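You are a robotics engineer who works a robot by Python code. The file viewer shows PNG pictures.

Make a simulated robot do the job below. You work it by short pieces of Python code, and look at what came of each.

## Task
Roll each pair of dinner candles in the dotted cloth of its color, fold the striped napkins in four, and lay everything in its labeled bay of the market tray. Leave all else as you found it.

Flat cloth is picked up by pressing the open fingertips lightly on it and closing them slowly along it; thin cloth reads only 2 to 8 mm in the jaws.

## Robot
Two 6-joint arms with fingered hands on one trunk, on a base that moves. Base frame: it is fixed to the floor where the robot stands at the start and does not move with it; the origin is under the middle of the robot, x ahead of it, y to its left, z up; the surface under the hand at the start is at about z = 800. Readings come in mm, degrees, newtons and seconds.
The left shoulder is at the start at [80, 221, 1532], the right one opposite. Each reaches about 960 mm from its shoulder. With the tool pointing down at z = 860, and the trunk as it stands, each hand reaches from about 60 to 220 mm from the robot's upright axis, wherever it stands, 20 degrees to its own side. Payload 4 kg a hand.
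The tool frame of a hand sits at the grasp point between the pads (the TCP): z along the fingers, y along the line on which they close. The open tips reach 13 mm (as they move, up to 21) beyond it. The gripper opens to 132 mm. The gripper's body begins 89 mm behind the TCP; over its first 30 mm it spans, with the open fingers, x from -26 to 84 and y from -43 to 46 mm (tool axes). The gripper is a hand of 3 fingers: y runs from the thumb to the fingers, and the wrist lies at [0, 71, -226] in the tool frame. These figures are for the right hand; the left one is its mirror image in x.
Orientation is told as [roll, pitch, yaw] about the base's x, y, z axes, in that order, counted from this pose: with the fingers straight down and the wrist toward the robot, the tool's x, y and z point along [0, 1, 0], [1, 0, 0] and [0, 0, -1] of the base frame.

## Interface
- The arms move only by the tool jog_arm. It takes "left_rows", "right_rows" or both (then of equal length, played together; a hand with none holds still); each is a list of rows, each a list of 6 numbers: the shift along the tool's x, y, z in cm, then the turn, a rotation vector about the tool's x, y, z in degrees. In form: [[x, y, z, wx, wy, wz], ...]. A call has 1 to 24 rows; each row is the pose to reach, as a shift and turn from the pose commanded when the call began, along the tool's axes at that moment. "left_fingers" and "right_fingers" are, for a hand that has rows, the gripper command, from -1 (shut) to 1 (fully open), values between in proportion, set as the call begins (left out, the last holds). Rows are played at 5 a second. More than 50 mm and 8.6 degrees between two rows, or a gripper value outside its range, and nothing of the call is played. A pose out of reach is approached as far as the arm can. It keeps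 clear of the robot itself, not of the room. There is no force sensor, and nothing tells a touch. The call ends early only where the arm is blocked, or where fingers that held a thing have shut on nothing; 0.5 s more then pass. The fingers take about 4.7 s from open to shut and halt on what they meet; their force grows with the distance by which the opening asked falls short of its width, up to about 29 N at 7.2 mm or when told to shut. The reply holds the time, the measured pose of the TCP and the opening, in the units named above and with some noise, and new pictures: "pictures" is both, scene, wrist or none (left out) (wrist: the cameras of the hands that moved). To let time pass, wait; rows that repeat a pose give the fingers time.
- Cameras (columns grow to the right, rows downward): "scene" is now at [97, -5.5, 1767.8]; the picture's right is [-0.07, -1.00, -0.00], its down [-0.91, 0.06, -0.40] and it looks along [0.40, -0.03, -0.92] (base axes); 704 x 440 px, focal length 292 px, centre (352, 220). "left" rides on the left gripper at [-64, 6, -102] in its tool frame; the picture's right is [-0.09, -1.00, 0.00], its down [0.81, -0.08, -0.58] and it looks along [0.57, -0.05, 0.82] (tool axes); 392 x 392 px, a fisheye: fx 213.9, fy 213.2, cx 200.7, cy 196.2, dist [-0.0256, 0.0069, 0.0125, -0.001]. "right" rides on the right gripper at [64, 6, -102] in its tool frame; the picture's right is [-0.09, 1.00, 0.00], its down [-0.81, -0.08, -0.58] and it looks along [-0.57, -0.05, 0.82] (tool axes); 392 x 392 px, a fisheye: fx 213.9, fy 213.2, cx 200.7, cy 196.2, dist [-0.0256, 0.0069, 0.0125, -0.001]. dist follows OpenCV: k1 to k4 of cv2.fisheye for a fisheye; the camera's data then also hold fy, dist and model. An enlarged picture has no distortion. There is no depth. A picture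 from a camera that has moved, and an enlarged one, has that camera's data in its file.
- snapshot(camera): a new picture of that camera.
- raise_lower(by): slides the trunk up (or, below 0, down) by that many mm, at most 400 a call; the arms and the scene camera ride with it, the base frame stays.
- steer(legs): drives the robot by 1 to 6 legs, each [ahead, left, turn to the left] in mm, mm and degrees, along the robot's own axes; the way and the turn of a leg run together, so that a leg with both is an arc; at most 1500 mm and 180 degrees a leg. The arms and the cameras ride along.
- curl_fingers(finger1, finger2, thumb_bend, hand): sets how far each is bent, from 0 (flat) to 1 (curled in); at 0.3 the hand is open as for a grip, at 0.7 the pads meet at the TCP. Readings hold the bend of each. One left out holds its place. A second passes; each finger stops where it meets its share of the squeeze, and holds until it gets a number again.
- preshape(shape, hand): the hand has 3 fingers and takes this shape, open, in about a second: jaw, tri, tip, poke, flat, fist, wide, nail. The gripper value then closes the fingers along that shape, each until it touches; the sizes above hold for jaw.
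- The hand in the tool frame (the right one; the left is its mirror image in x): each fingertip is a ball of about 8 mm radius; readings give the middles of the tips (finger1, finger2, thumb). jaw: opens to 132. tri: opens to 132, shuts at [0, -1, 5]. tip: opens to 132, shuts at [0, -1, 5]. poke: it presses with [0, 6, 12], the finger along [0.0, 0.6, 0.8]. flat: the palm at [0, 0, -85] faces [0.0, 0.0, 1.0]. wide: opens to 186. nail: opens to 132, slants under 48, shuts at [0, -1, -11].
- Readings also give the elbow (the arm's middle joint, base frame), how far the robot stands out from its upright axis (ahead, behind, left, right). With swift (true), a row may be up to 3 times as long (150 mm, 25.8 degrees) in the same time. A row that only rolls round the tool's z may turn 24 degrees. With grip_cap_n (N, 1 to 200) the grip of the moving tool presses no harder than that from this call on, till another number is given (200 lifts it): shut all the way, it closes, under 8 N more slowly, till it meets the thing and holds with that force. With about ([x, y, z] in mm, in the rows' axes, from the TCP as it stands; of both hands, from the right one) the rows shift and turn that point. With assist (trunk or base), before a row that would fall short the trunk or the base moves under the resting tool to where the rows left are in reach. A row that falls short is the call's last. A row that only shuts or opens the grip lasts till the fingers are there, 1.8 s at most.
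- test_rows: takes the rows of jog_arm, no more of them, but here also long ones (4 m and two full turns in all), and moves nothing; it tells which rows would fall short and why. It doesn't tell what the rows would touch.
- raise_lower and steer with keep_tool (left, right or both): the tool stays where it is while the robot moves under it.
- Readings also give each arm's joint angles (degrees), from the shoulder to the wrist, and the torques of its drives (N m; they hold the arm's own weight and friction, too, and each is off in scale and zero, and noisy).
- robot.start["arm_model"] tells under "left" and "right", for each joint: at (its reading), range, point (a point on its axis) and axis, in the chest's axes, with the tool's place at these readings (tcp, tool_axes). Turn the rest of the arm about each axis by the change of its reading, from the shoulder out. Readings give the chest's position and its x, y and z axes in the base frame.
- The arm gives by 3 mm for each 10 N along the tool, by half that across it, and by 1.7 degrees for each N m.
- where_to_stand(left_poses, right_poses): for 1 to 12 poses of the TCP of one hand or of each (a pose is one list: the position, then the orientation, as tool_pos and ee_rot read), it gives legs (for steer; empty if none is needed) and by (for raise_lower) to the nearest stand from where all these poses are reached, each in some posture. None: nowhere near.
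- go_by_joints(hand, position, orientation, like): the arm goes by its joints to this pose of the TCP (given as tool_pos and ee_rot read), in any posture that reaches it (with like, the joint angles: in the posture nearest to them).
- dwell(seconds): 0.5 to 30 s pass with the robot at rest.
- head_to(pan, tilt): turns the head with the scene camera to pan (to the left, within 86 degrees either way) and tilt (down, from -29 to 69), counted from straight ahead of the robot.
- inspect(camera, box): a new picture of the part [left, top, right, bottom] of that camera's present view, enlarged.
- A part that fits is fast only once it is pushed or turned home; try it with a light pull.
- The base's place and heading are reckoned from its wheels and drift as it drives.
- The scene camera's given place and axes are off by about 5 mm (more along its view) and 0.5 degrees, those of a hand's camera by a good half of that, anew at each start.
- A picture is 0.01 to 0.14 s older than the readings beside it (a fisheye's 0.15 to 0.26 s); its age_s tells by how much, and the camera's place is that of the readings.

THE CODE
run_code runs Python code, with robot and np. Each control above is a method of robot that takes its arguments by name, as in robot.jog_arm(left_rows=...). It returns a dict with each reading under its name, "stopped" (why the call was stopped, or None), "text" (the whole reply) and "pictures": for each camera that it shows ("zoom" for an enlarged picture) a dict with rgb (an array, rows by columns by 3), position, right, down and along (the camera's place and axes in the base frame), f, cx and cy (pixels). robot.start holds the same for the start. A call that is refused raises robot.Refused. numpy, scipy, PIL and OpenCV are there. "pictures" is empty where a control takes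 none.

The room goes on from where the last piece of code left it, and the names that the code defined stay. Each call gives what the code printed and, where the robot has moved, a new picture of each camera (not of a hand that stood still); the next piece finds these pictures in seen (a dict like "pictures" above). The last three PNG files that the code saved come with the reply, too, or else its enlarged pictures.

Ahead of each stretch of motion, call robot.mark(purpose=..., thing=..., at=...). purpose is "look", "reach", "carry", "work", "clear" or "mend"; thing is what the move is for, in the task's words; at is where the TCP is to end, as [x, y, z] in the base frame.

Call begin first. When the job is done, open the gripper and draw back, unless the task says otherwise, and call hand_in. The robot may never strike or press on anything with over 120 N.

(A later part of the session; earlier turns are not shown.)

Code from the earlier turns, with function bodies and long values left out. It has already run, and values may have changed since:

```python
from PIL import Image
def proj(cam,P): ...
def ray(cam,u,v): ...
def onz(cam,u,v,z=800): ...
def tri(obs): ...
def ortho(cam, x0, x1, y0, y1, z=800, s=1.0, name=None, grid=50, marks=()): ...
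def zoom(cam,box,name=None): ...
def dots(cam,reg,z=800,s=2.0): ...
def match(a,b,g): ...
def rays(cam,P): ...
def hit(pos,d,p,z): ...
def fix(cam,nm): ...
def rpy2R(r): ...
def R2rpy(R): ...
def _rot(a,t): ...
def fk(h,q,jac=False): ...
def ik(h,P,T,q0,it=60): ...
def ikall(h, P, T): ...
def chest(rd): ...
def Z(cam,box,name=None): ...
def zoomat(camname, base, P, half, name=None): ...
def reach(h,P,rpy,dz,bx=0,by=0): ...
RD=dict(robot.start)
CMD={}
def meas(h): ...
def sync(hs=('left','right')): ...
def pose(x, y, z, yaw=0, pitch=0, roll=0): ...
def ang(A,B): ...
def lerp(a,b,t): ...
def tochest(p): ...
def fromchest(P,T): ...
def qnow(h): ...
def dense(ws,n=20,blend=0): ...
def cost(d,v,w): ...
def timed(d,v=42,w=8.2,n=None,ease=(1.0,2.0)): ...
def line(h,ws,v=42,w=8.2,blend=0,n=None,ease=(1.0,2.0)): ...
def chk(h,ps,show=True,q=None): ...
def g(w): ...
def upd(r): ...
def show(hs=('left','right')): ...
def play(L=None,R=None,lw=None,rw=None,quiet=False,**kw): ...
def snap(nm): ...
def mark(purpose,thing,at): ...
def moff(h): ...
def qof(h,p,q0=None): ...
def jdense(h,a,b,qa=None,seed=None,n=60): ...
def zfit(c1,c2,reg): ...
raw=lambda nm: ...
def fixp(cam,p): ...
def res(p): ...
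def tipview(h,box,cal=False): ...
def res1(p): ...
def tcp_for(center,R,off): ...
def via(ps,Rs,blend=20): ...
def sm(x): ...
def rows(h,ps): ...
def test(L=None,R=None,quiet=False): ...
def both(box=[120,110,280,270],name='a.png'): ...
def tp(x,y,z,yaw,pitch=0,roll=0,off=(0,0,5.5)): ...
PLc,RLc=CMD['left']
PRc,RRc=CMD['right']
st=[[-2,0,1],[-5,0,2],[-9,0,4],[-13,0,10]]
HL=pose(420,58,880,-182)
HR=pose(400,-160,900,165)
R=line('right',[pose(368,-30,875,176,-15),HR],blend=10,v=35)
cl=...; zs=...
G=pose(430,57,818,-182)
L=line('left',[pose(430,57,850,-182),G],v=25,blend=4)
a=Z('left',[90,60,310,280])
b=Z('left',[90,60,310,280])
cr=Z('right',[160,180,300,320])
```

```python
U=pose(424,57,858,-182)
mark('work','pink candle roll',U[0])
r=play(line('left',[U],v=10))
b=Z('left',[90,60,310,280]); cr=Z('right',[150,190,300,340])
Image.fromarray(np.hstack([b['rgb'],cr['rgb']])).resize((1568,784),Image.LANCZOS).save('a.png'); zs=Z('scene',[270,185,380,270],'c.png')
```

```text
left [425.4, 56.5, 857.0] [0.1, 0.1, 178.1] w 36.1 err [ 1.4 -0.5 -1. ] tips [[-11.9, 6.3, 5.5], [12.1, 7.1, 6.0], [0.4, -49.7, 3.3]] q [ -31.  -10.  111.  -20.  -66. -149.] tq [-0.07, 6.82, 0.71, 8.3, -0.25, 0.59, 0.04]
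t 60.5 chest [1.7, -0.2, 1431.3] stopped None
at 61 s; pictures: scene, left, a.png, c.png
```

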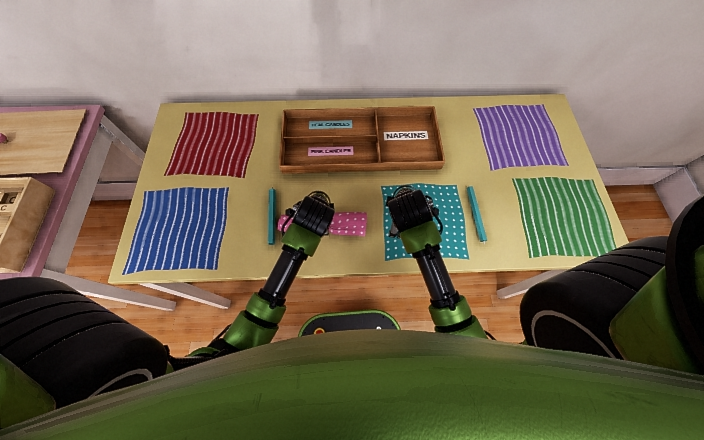

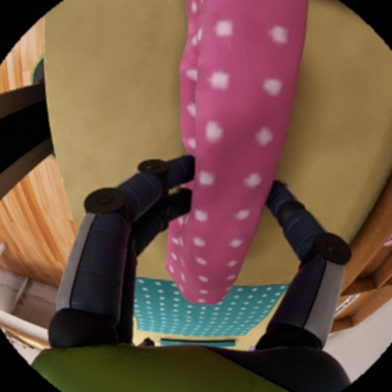

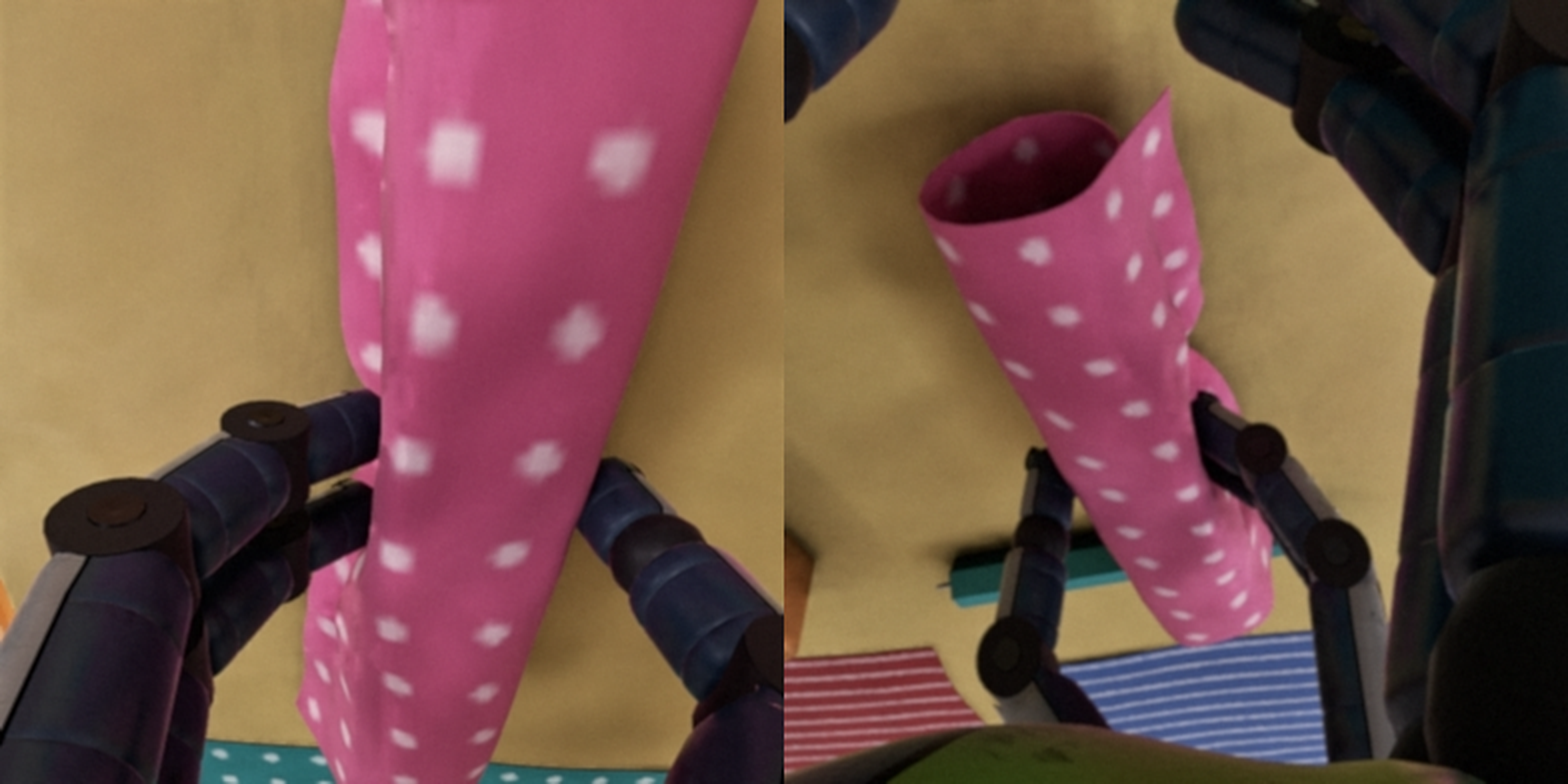

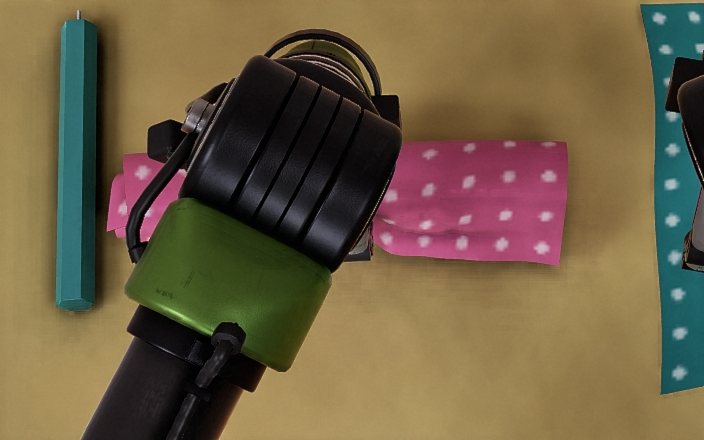

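```python
Fo=(0,6.7,5.8)
W=[(432,853,-22),(432,848,-40),(412,828,-42),(392,817,-38),(382,815,-20),(378,814,0)]
L=line('left',[tp(x,57,z,-182,p,off=Fo) for x,z,p in W],v=13,w=8,blend=3)
chk('left',L)
if test(L,quiet=True):
    mark('work','pink candle roll',L[-1][0])
    r=play(L)
    b=Z('left',[90,60,310,280]); cr=Z('right',[150,170,300,320])
    Image.fromarray(np.hstack([b['rgb'],cr['rgb']])).resize((1568,784),Image.LANCZOS).save('a.png'); zs=Z('scene',[270,195,380,280],'c.png')
```

```text
left 16 rows; ik err 0.2 qmin [ -53.  -25.  101.  -90.  -63. -147.] qmax [-32. -11. 113. -23. -43. -82.] zmin 820
left [385.2, 55.9, 819.2] [0.1, -0.1, 178.0] w 35.9 err [ 0.5 -0.9 -0.6] tips [[-12.1, 6.7, 5.9], [12.1, 7.1, 6.0], [0.4, -49.7, 3.3]] q [ -35.  -15.  109.  -23.  -61. -142.] tq [0.8, 4.86, 0.88, 7.51, -0.41, 0.37, -0.08]
t 64.7 chest [1.5, -0.1, 1431.3] stopped None
at 65 s; pictures: scene, left, a.png, c.png
```

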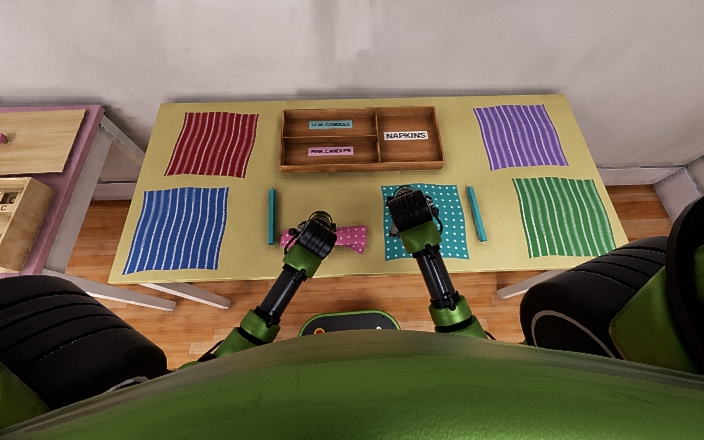

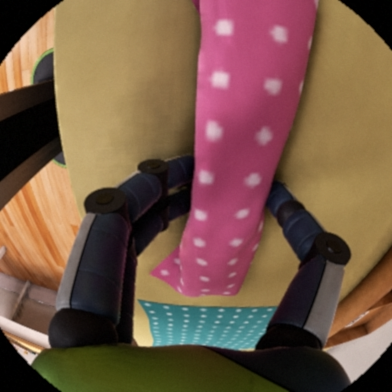

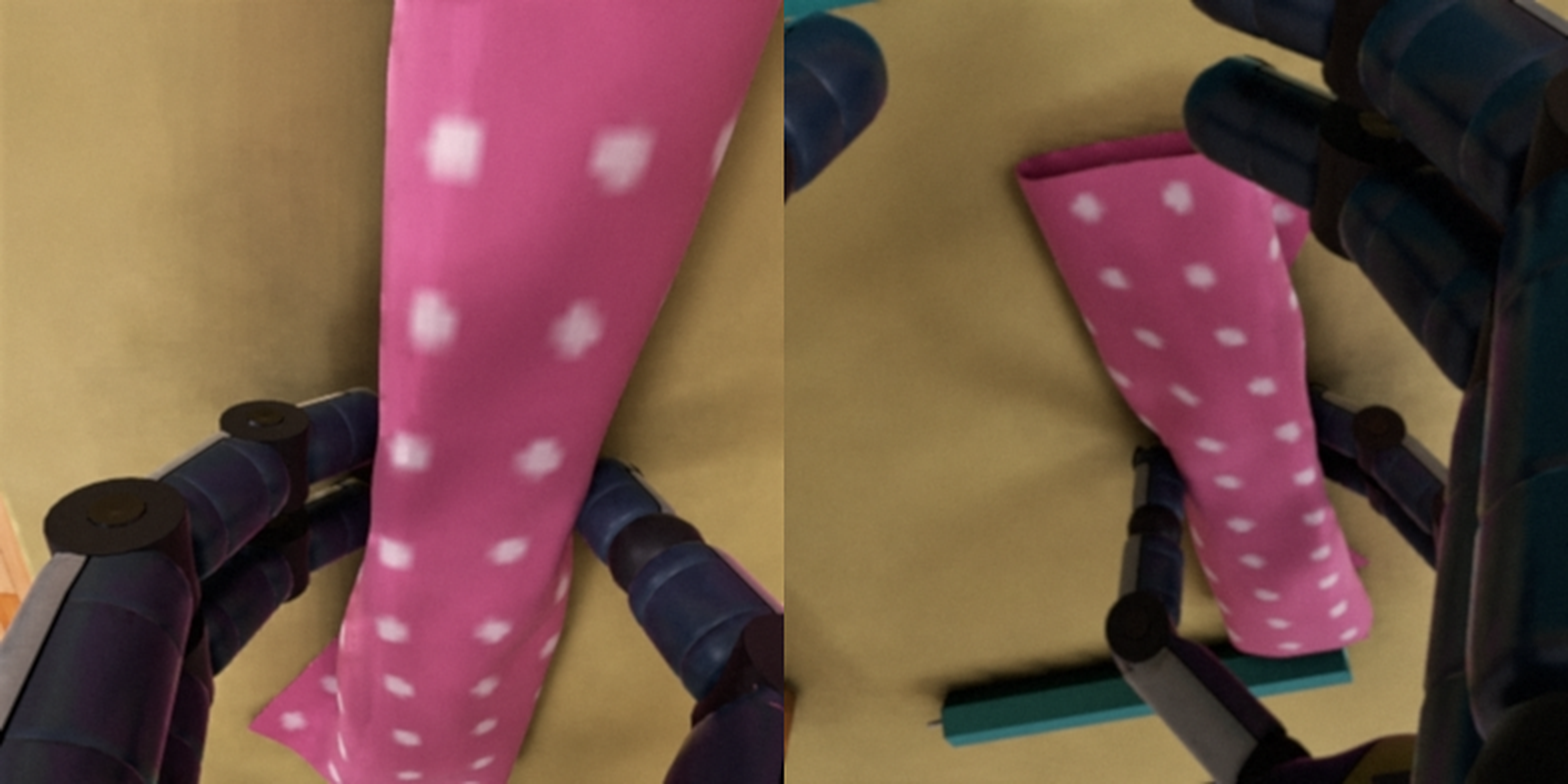

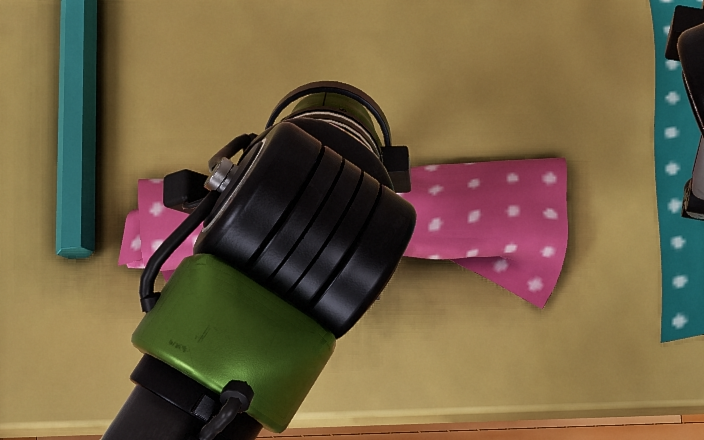

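```python
P0,Rq=CMD['left']
mark('clear','pink candle roll',P0+[0,0,50])
r=play([CMD['left']],lw=58)
a=Z('left',[90,60,310,280],'a.png')
```

```text
left [385.5, 56.6, 818.8] [0.1, 0.0, 178.0] w 58.0 err [ 0.8 -0.2 -1. ] tips [[-11.9, 36.6, 5.6], [12.2, 36.8, 4.8], [0.0, -38.5, 4.2]] q [ -35.  -15.  109.  -23.  -61. -142.] tq [0.24, 4.34, 0.9, 6.61, -0.36, 0.31, -0.01]
t 66.4 chest [1.4, -0.2, 1431.3] stopped None
at 66 s; pictures: scene, left, a.png
```

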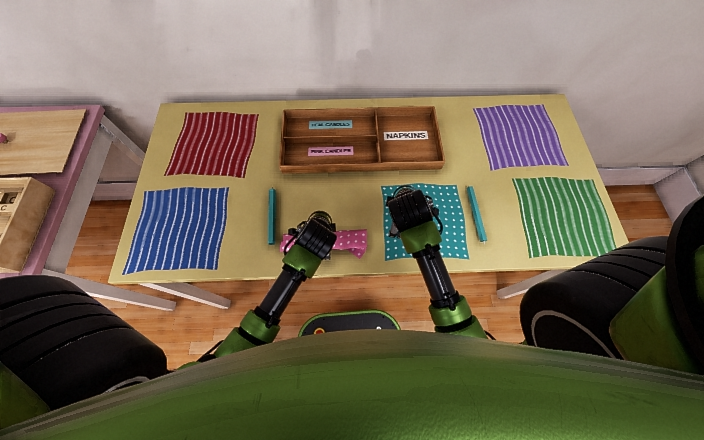

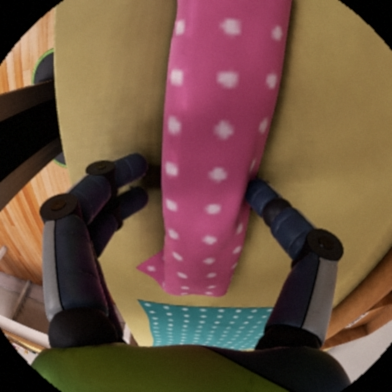

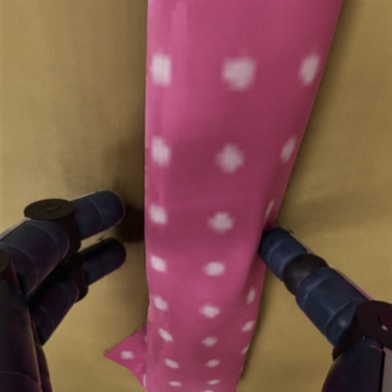

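```python
H1=pose(492.5,220,850,-89.1)
L=line('left',[pose(389,58,868,-182),pose(450,150,880,-130),pose(492.5,218,872,-91),H1],blend=8)
chk('left',L)
if test(L,quiet=True):
    mark('reach','teal dinner candle',H1[0])
    r=play(L)
    c=snap('left'); a=ortho(c,380,600,170,270,820,3.5,None,20,marks=[meas('left')[0]])
    zs=Z('scene',[270,195,380,280],'b.png')
    Image.fromarray(a).save('a.png')
    zb=Z('scene',[460,240,620,340],'c.png')
```

```text
left 15 rows; ik err 0.2 qmin [ -34.  -15.   93.  -41. -105. -145.] qmax [-10.   6. 116. -22. -64. -88.] zmin 839
left [492.5, 219.6, 848.9] [0.2, -0.1, -89.0] w 58.0 err [ 0.  -0.4 -1.1] tips [[-11.9, 36.6, 5.6], [12.2, 36.8, 4.8], [0.0, -38.5, 4.2]] q [ -10.    6.   93.  -40. -103.  -87.] tq [-0.51, 10.53, 2.06, 6.64, -0.56, 0.08, 0.15]
t 70.0 chest [2.1, -0.1, 1431.3] stopped None
at 70 s; pictures: scene, left, b.png, a.png, c.png
```

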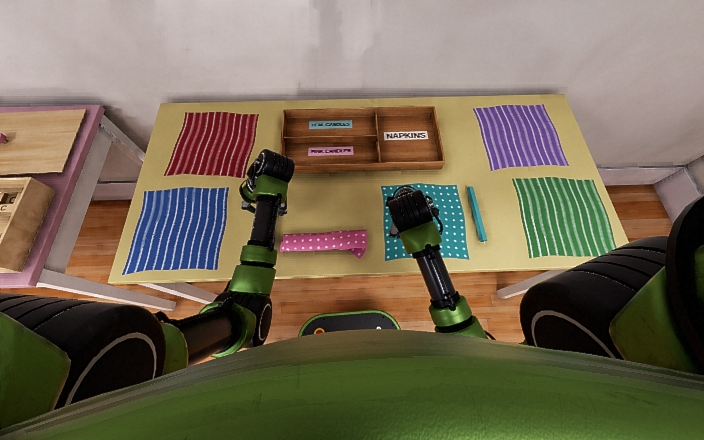

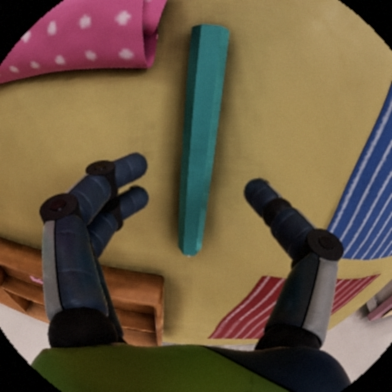

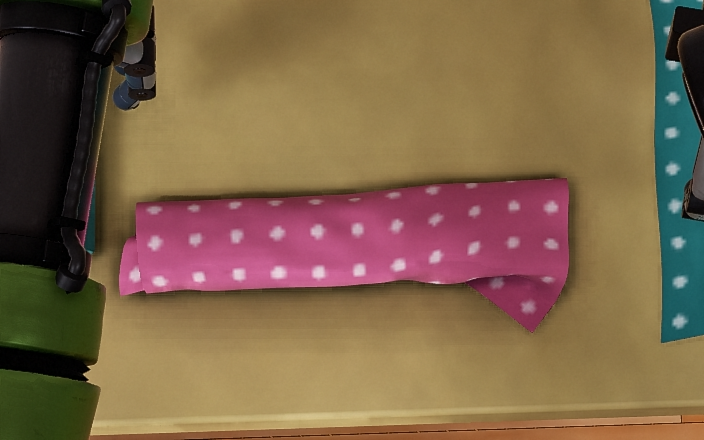

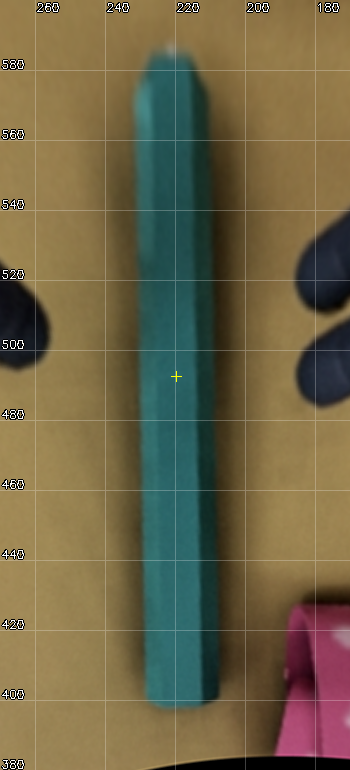

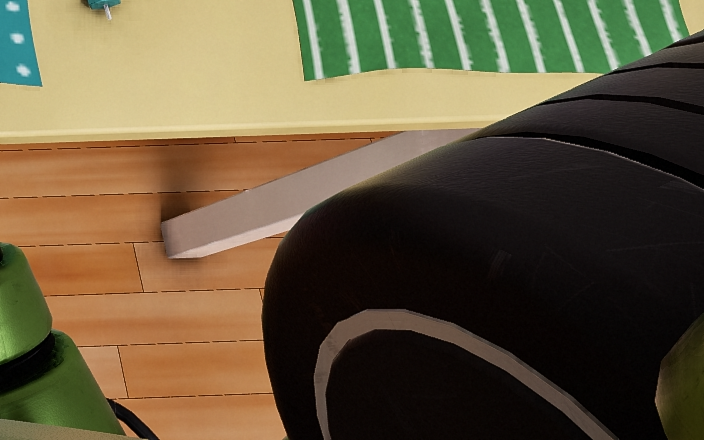

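```python
print('right front leg foot',[onz(zb,u,v,0)[:2] for u,v in ((162,222),(168,259),(200,257))])
sc=snap('scene')
zb2=Z('scene',[150,265,260,320],'a.png'); zb3=Z('scene',[285,295,415,345],'b.png')
G=pose(492.5,220,816,-89.1)
r=play(line('left',[G],v=25),lw=36,quiet=True)
r=play([G],lw=0,grip_cap_n=10)
t=np.array(RD['left_fingertips']); offL=[0,(t[:2,1].mean()+t[2,1])/2,t[:,2].mean()]
cbase=snap('left')
```

```text
right front leg foot [array([ 315.39, -841.8 ]), array([ 269.55, -836.68]), array([ 268.83, -877.7 ])]
left [492.8, 219.6, 814.7] [0.2, -0.1, -89.1] w 20.7 err [ 0.3 -0.4 -1.3] tips [[-12.4, 18.6, 5.0], [12.0, 17.7, 4.5], [0.4, -17.7, 3.2]] q [-10.   6.  87. -40. -99. -83.] tq [0.39, 11.15, 0.99, 6.52, -0.59, 0.12, 0.03]
t 72.7 chest [2.2, -0.1, 1431.3] stopped None
at 73 s; pictures: scene, left, a.png, b.png
```

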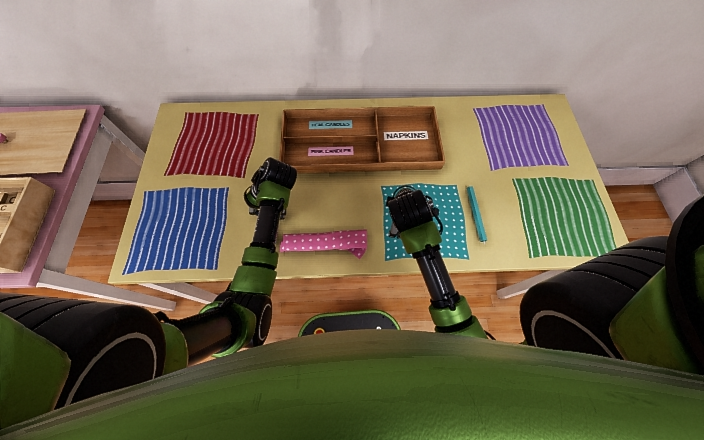

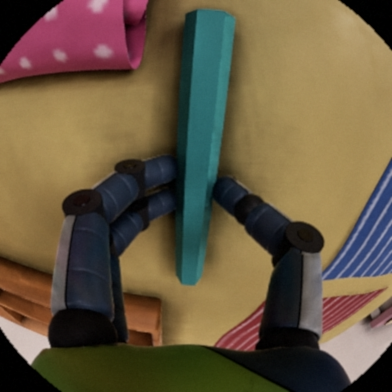

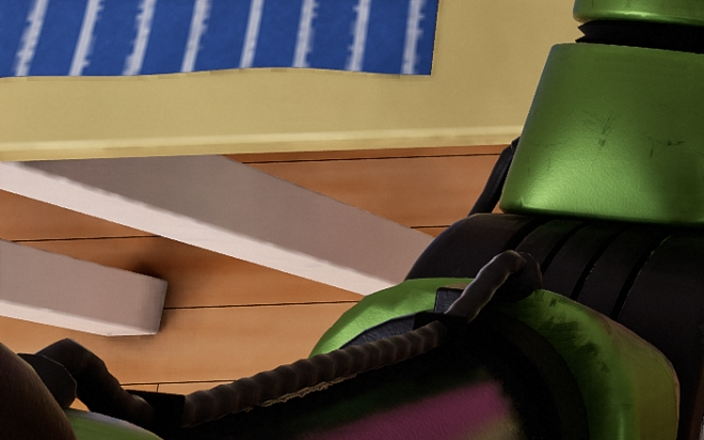

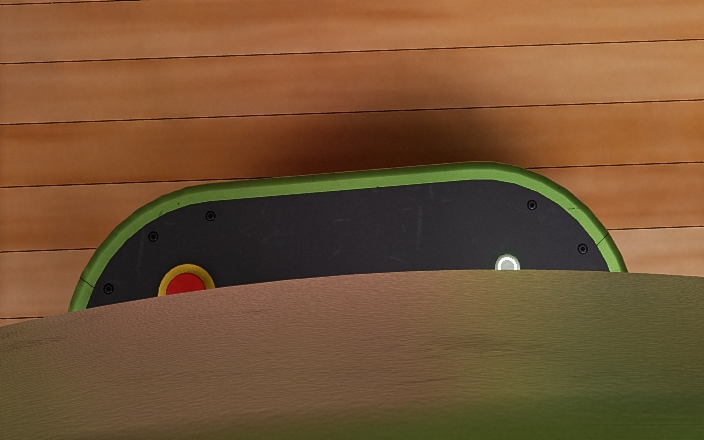

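```python
for z in (200,300,400): print(z,[onz(zb3,u,v,z)[:2].round() for u,v in ((340,171),(70,311),(626,270))])
L=line('left',[pose(490,215,880,-95),pose(432,25,885,-183.6)],blend=12)
R=line('right',[pose(450,-175,875,90)],n=len(L))
chk('left',L); chk('right',R)
if test(L,R,quiet=True):
    mark('carry','teal dinner candle',[432,-240,885])
    r=play(L,R)
    r=robot.steer(legs=[[0,-265,0]]); upd(r); sync(); show(); print(RD['robot x, y, heading'])
    zs=Z('scene',[260,175,440,290],'b.png'); cl=snap('left'); cr=snap('right')
    Image.fromarray(np.hstack([ortho(cl,290,600,-420,-110,802,2,None,20,marks=[meas('left')[0]]),ortho(zs,290,600,-470,-110,802,2,None,20),ortho(cr,290,600,-490,-370,820,2,None,20,marks=[meas('right')[0]])])).save('a.png')
```

```text
200 [array([249.,   0.]), array([152., 239.]), array([ 147., -241.])]
300 [array([238.,  -0.]), array([147., 223.]), array([ 143., -225.])]
400 [array([227.,  -1.]), array([143., 206.]), array([ 139., -209.])]
left 14 rows; ik err 0.1 qmin [ -34.   -6.   91.  -41. -104. -149.] qmax [-10.   5. 112. -20. -71. -87.] zmin 837
right 14 rows; ik err 0.1 qmin [ -20.  -17.  103.  -42. -112. -145.] qmax [-17.   1. 124. -23. -74. -86.] zmin 875
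left [432.4, 24.7, 883.8] [0.1, 0.1, 176.5] w 20.9 err [ 0.4 -0.3 -1.2] tips [[-12.4, 18.6, 5.0], [12.0, 17.7, 4.5], [0.4, -17.7, 3.2]] q [ -34.   -6.  112.  -20.  -71. -148.] tq [0.67, 6.77, 1.39, 7.77, -0.21, 0.56, -0.06]
right [451.0, -175.1, 874.3] [-0.2, -0.3, 90.0] w 39.1 err [ 1.  -0.1 -0.7] tips [[12.0, 28.2, 4.9], [-12.3, 28.5, 5.0], [0.0, -29.3, 4.2]] q [ -17.    1.  103.  -41. -111.  -85.] tq [0.68, 9.85, -0.26, 5.24, -0.77, -0.37, 0.0]
t 76.2 chest [2.3, -0.2, 1431.3] stopped None
left [431.8, -238.0, 883.8] [0.0, 0.1, 176.5] w 21.1 err [0. 0. 0.] tips [[-12.4, 18.6, 5.0], [12.0, 17.7, 4.5], [0.4, -17.7, 3.2]] q [ -34.   -6.  112.  -20.  -71. -148.] tq [0.54, 8.14, 1.11, 7.57, -0.38, 0.48, -0.02]
right [450.0, -437.8, 874.1] [-0.2, -0.4, 89.9] w 39.1 err [0. 0. 0.] tips [[12.0, 28.2, 4.9], [-12.3, 28.5, 5.0], [0.0, -29.3, 4.2]] q [ -17.    1.  103.  -41. -111.  -85.] tq [0.67, 9.95, -0.27, 5.11, -0.62, -0.29, 0.09]
t 78.7 chest [1.6, -262.6, 1431.3] stopped None
[-1.3, -261.9, -0.2]
at 79 s; pictures: scene, right, left, b.png, a.png
```

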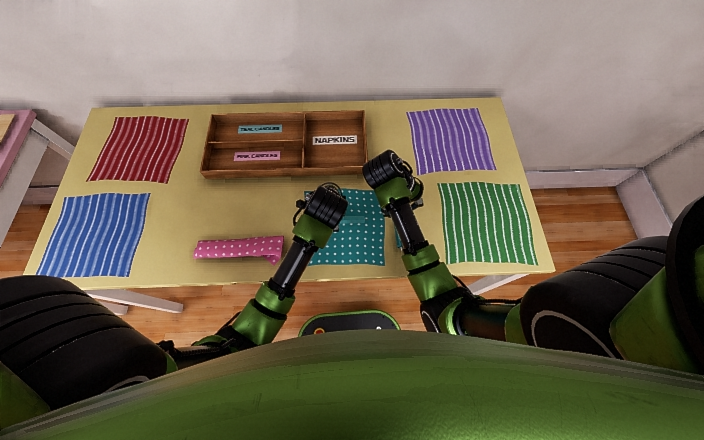

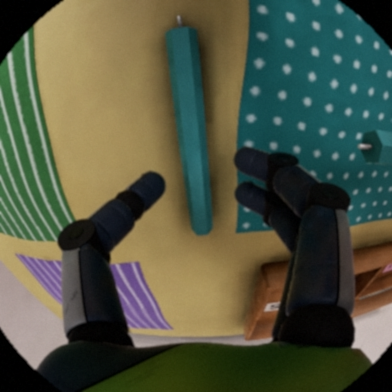

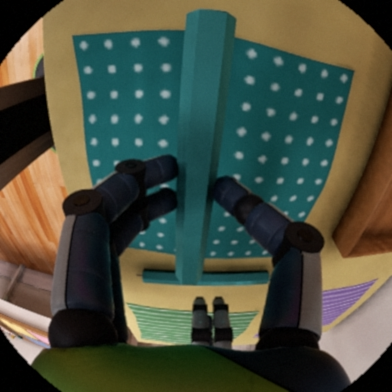

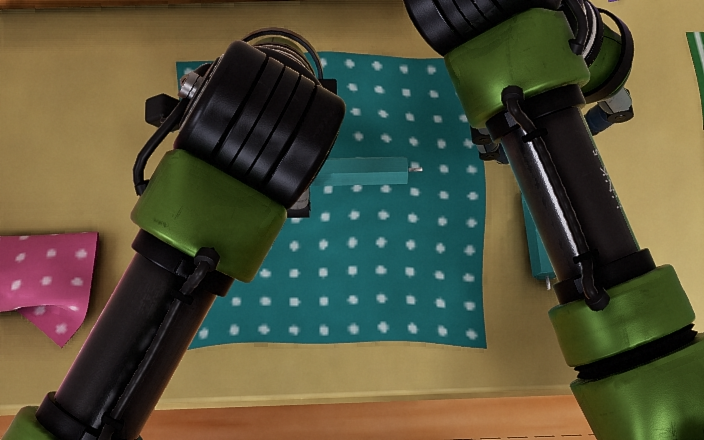

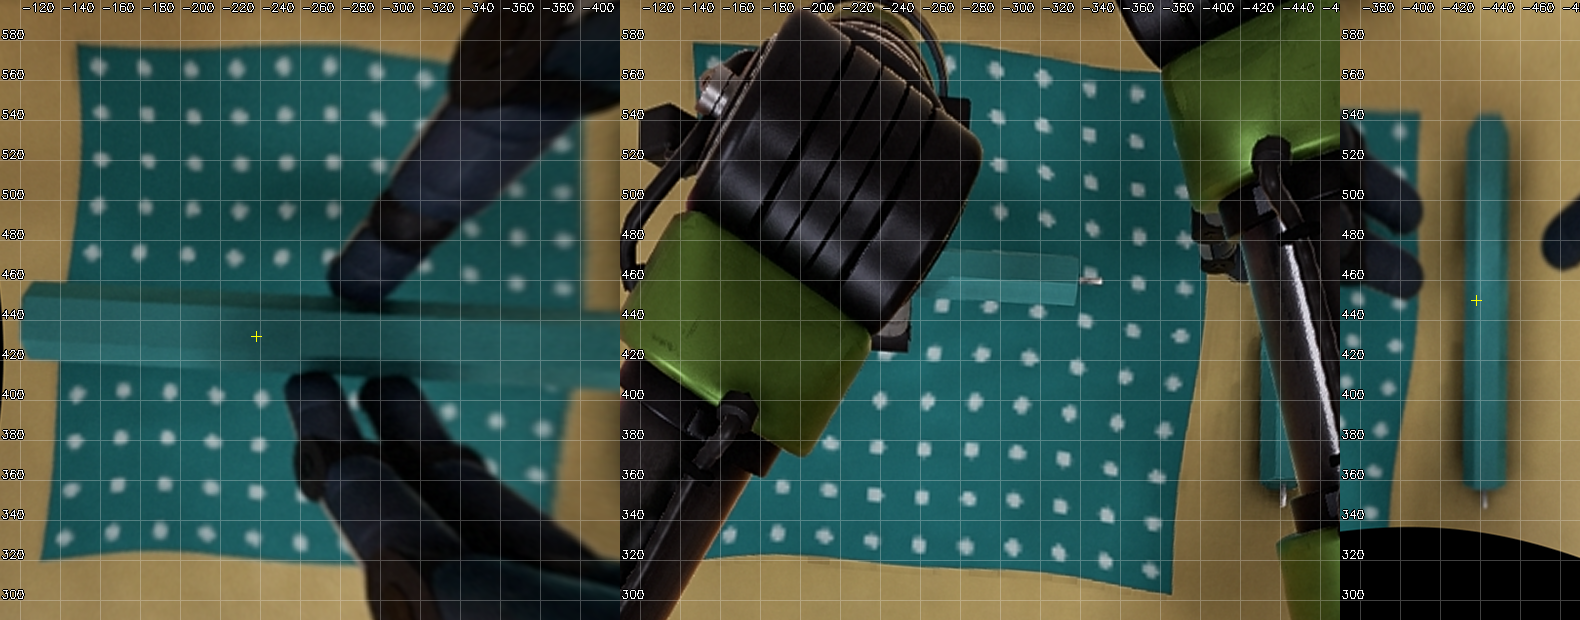

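```python
PL=pose(429,-268,818.8,-183.4); G=pose(449.5,-443,816.5,90)
L=line('left',[pose(429,-266,845,-183.4),PL],v=22,blend=5); R=line('right',[pose(449.5,-443,850,90),G],n=len(L),blend=5)
if test(L,R,quiet=True):
    mark('carry','teal dinner candle',PL[0])
    r=play(L,R,quiet=True)
    r=play([PL],[G],lw=31,rw=0,grip_cap_n=10)
    t=np.array(RD['right_fingertips']); offR=[0,(t[:2,1].mean()+t[2,1])/2,t[:,2].mean()]
    cl=snap('left'); ortho(cl,300,480,-410,-120,812,3,'a.png',20,marks=[meas('left')[0]])
```

```text
left [428.9, -266.7, 818.9] [0.1, 0.1, 176.5] w 32.1 err [-0.1  1.3  0.1] tips [[-11.6, 23.7, 5.1], [12.1, 24.2, 5.0], [-0.1, -24.0, 3.5]] q [ -39.   -4.   99.  -25.  -62. -140.] tq [0.88, 7.52, 1.06, 6.51, -0.4, 0.54, -0.03]
right [449.4, -441.7, 816.9] [-0.1, 0.2, 90.0] w 0.0 err [-0.1  1.3  0.4] tips [[11.9, 4.1, 3.7], [-12.7, 5.2, 5.2], [0.1, -3.2, 3.3]] q [ -17.    0.   94.  -40. -104.  -79.] tq [0.79, 9.93, -0.23, 4.93, -0.74, -0.34, 0.07]
t 82.1 chest [1.5, -261.3, 1431.3] stopped None
at 82 s; pictures: scene, right, left, a.png
```

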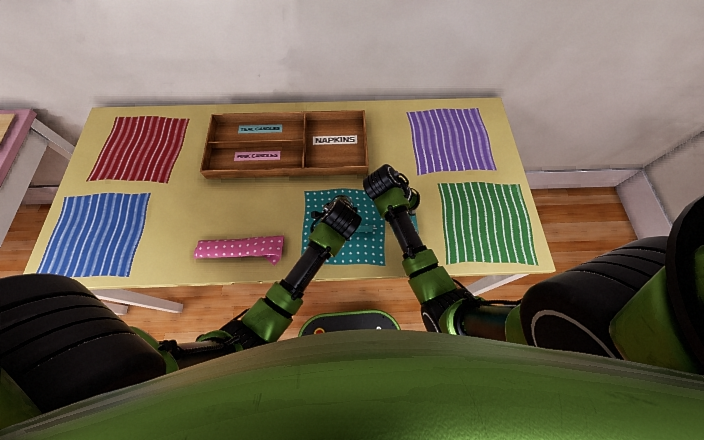

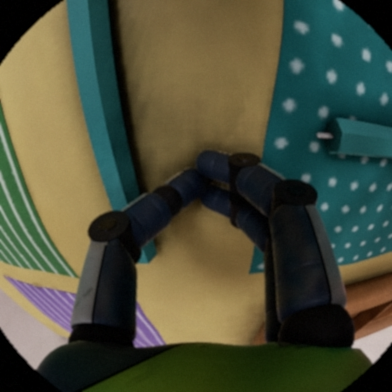

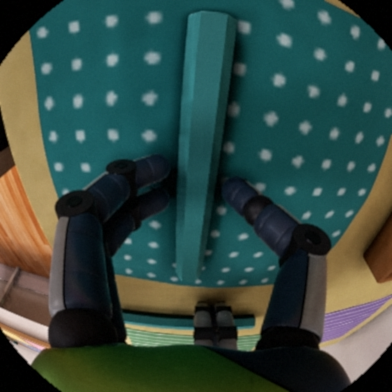

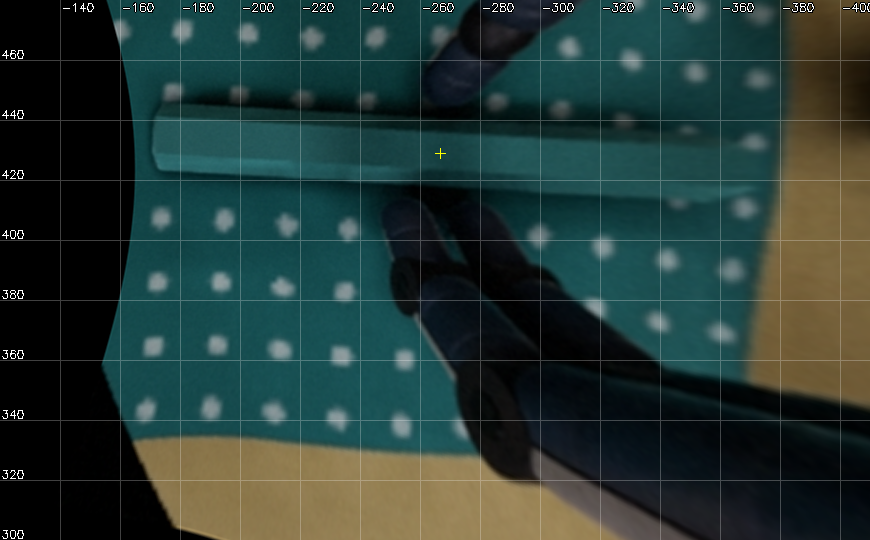

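```python
cr2=snap('right'); zs2=Z('scene',[370,170,470,270],'b.png')
Image.fromarray(np.hstack([ortho(cr,320,600,-540,-370,820,3,None,20,marks=[meas('right')[0]]),ortho(cr2,320,600,-540,-370,820,3,None,20,marks=[meas('right')[0]])])).save('a.png')
z=Z('left',[140,270,280,350],'c.png')
print(np.array([p[0] for p in R]).round(1)); print(r['text'])
```

```text
[[ 449.8 -439.6  866. ]
 [ 449.5 -442.6  849.7]
 [ 449.5 -443.   833.1]
 [ 449.5 -443.   820.7]
 [ 449.5 -443.   816.5]]
clock: 82.1
left_tool_pos: [428.9, -266.7, 818.9]
left_ee_rot: [0.1, 0.1, 176.5]
left_gripper_width: 32.1
left_shape: jaw
left_bend: [0.61, 0.61, 0.6]
left_fingertips: [[-11.6, 23.7, 5.1], [12.1, 24.2, 5.0], [-0.1, -24.0, 3.5]]
left_joint angles: [-38.6, -4.2, 0.0, 98.9, -24.7, -62.4, -139.6]
left_joint torques: [0.88, 7.52, 1.06, 6.51, -0.4, 0.54, -0.03]
left_elbow: [88.0, -47.0, 1055.0]
right_tool_pos: [449.4, -441.7, 816.9]
right_ee_rot: [-0.1, 0.2, 90.0]
right_gripper_width: 0.0
right_shape: jaw
right_bend: [0.71, 0.71, 0.7]
right_fingertips: [[11.9, 4.1, 3.7], [-12.7, 5.2, 5.2], [0.1, -3.2, 3.3]]
right_joint angles: [-17.0, 0.5, 0.0, 93.5, -39.6, -103.8, -79.4]
right_joint torques: [0.79, 9.93, -0.23, 4.93, -0.74, -0.34, 0.07]
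right_elbow: [118.0, -470.0, 1057.0]
left joints allow a turn about the tool's z of: [20.0, -40.0]
right joints allow a turn about the tool's z of: [20.0, -90.0]
trunk travel left (down, up): [-684.0, 156.0]
robot x, y, heading: [-1.3, -261.8, -0.2]
stands out: [500.0, 290.0, 320.0, 310.0]
chest position: [1.5, -261.3, 1431.3]
chest axes: [[1.0, -0.0015, -0.0016], [0.0015, 1.0, 0.0002], [0.0016, -0.0002, 1.0]]
head pan, tilt: [-3.9, 66.3]
at 82 s; pictures: b.png, a.png, c.png
```

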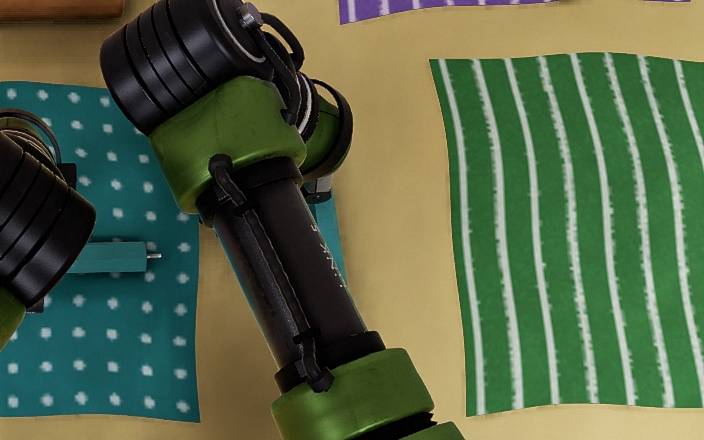

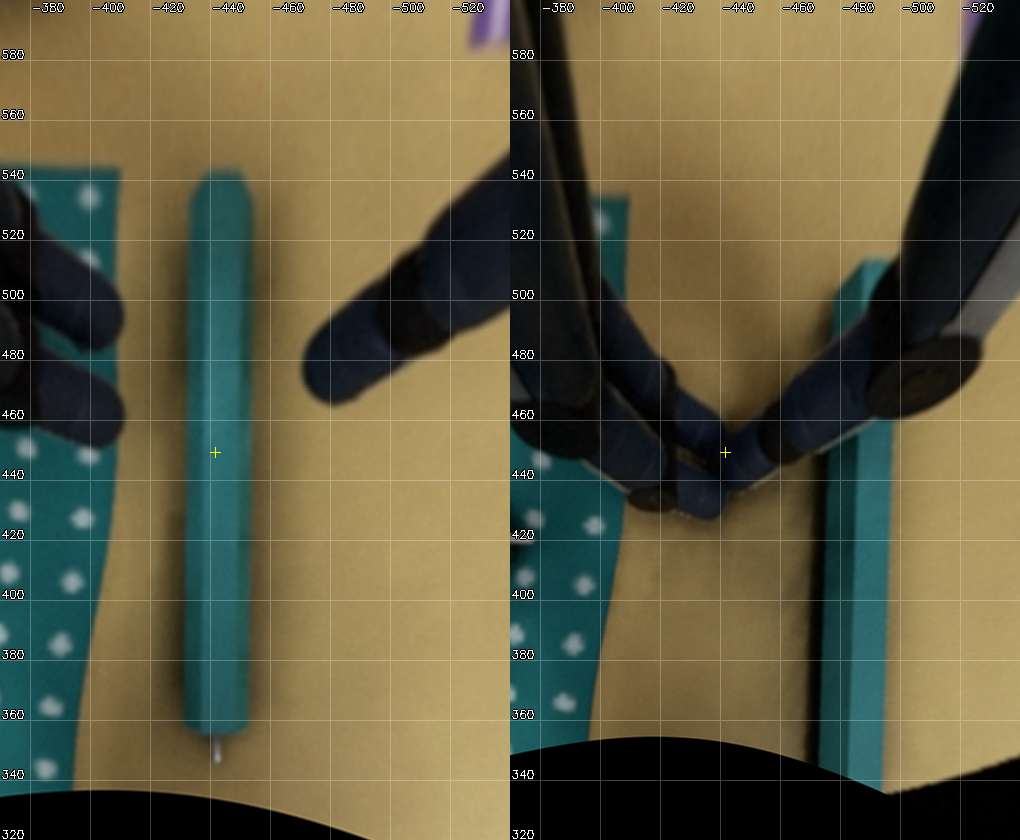

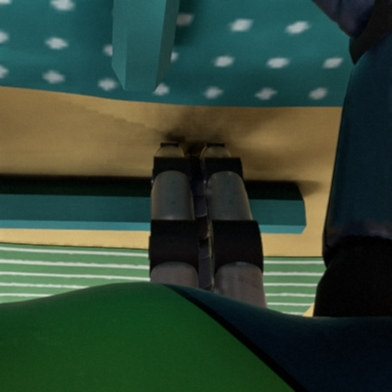

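```python
HR=pose(419,-489,850,89)
R=line('right',[pose(447,-442,852,90),pose(425,-480,858,89.3),HR],v=25,blend=6)
L=line('left',[pose(429,-267,862,-183.4),pose(365,-130,880,-183)],n=len(R)+1,blend=10)
chk('left',L); chk('right',R)
if test(L,R,quiet=True):
    mark('mend','teal dinner candle',HR[0])
    r=play(L,R,rw=42)
    cr=snap('right'); zs=Z('scene',[290,175,440,280],'b.png')
    Image.fromarray(np.hstack([ortho(zs,290,590,-520,-110,812,2.5,None,20),ortho(cr,290,590,-550,-430,820,2.5,None,20,marks=[meas('right')[0]])])).save('a.png')
```

```text
left 7 rows; ik err 0.2 qmin [ -39.  -23.  102.  -24.  -69. -159.] qmax [ -22.   -4.  125.  -13.  -65. -141.] zmin 836
right 6 rows; ik err 0.2 qmin [ -17.   -5.   95.  -41. -108.  -88.] qmax [ -11.    0.  105.  -40. -105.  -81.] zmin 826
left [365.3, -128.8, 880.3] [0.1, 0.1, 177.0] w 32.1 err [0.3 1.2 0.3] tips [[-11.6, 23.7, 5.1], [12.1, 24.2, 5.0], [-0.1, -24.0, 3.5]] q [ -22.  -23.  125.  -13.  -64. -160.] tq [1.27, 1.35, 1.73, 7.69, -0.39, 0.34, -0.12]
right [419.0, -488.3, 850.5] [-0.2, 0.0, 89.0] w 41.7 err [0.  0.7 0.5] tips [[11.5, 28.8, 5.6], [-11.8, 29.3, 4.6], [-0.3, -30.1, 4.8]] q [ -11.   -6.  106.  -41. -105.  -87.] tq [0.48, 8.05, -0.38, 4.79, -0.84, -0.23, 0.08]
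t 84.0 chest [0.9, -261.0, 1431.3] stopped None
at 84 s; pictures: scene, right, left, b.png, a.png
```

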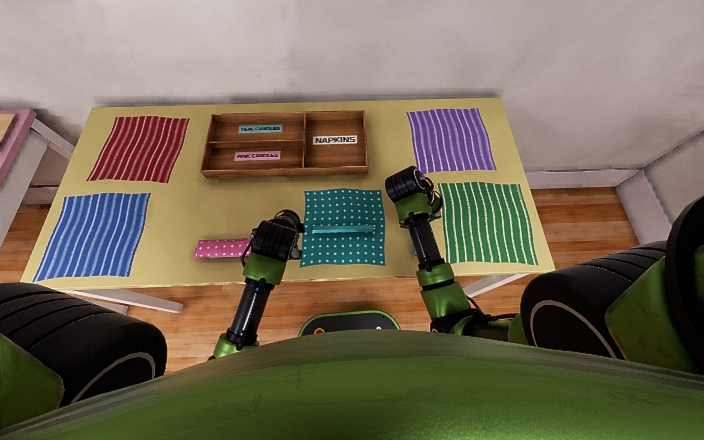

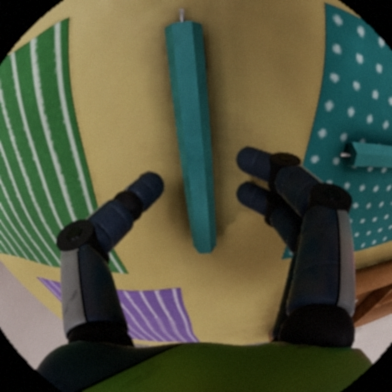

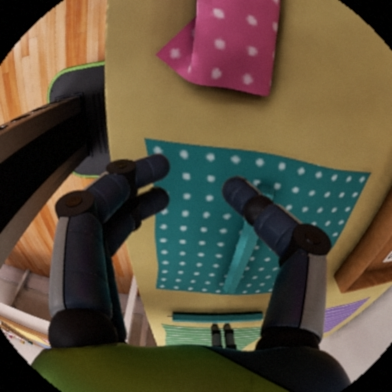

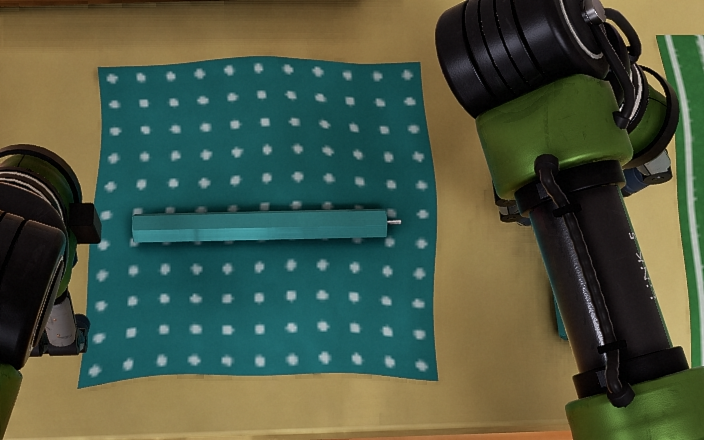

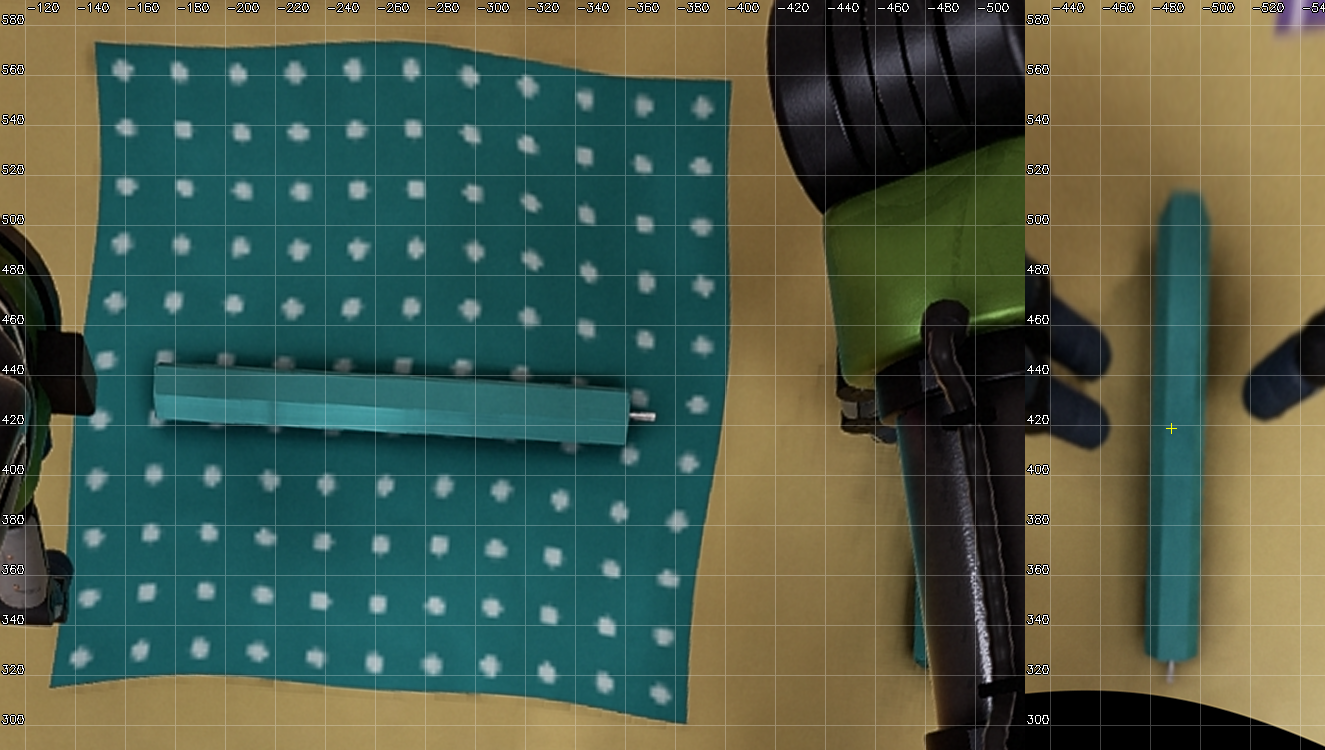

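```python
G=pose(419.5,-492,815.5,88)
mark('mend','teal dinner candle',G[0])
r=play(None,line('right',[G],v=16))
```

```text
right [419.3, -491.3, 815.7] [0.0, 0.0, 88.1] w 41.7 err [-0.2  0.7  0.2] tips [[11.5, 28.8, 5.6], [-11.8, 29.3, 4.6], [-0.3, -30.1, 4.8]] q [ -10.   -5.  100.  -40. -101.  -83.] tq [1.05, 8.47, -0.31, 4.95, -0.68, -0.17, 0.12]
t 85.2 chest [0.8, -260.9, 1431.3] stopped None
at 85 s; pictures: scene, right
```

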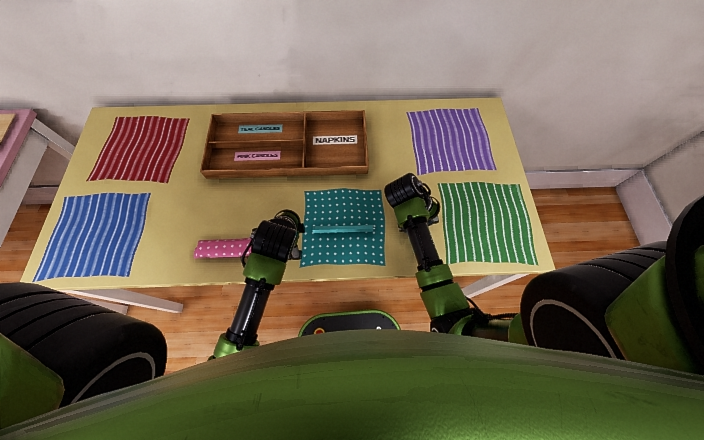

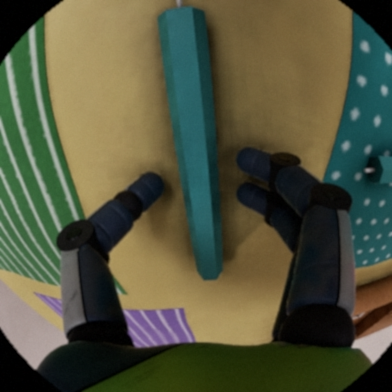

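```python
r=play(None,[G],rw=0,grip_cap_n=10)
assert RD['right_gripper_width']>12
t=np.array(RD['right_fingertips']); offR=[0,(t[:2,1].mean()+t[2,1])/2,t[:,2].mean()]
Rp=pose(0,0,0,177,-7)[1]; PL=(tcp_for([384,-265,814.6],Rp,offR),Rp)
R=line('right',[pose(418,-488,858,92),pose(388,-330,866,160,-5),(PL[0]+[0,-5,40],Rp),PL],blend=10,v=36)
chk('right',R)
if test(None,R,quiet=True):
    mark('carry','teal dinner candle',PL[0])
    r=play(None,R)
    c=snap('right'); cl=snap('left')
    Image.fromarray(np.hstack([ortho(cl,290,480,-410,-110,802,2.5,None,20),ortho(c,290,480,-410,-110,802,2.5,None,20,marks=[meas('right')[0]])])).save('a.png')
```

```text
right [419.4, -491.3, 815.5] [0.0, 0.0, 88.1] w 21.7 err [-0.1  0.7  0. ] tips [[12.3, 18.1, 4.7], [-12.2, 17.4, 5.2], [-0.5, -16.7, 2.5]] q [ -10.   -5.  100.  -40. -101.  -83.] tq [0.75, 8.26, -0.3, 5.3, -0.8, -0.34, 0.06]
t 86.8 chest [0.9, -261.0, 1431.3] stopped None
right 15 rows; ik err 0.1 qmin [ -47.  -15.  103.  -41. -104. -126.] qmax [-10.  -5. 115. -36. -64. -86.] zmin 819
right [383.7, -263.9, 819.2] [-0.2, 6.8, 176.9] w 21.4 err [-0.3  1.1  0.4] tips [[12.3, 18.1, 4.7], [-12.2, 17.4, 5.2], [-0.2, -18.2, 3.8]] q [ -47.  -12.  105.  -38.  -64. -122.] tq [0.71, 6.03, -0.26, 5.44, -0.8, 0.48, 0.11]
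t 90.4 chest [0.5, -260.6, 1431.3] stopped None
at 90 s; pictures: scene, right, a.png
```

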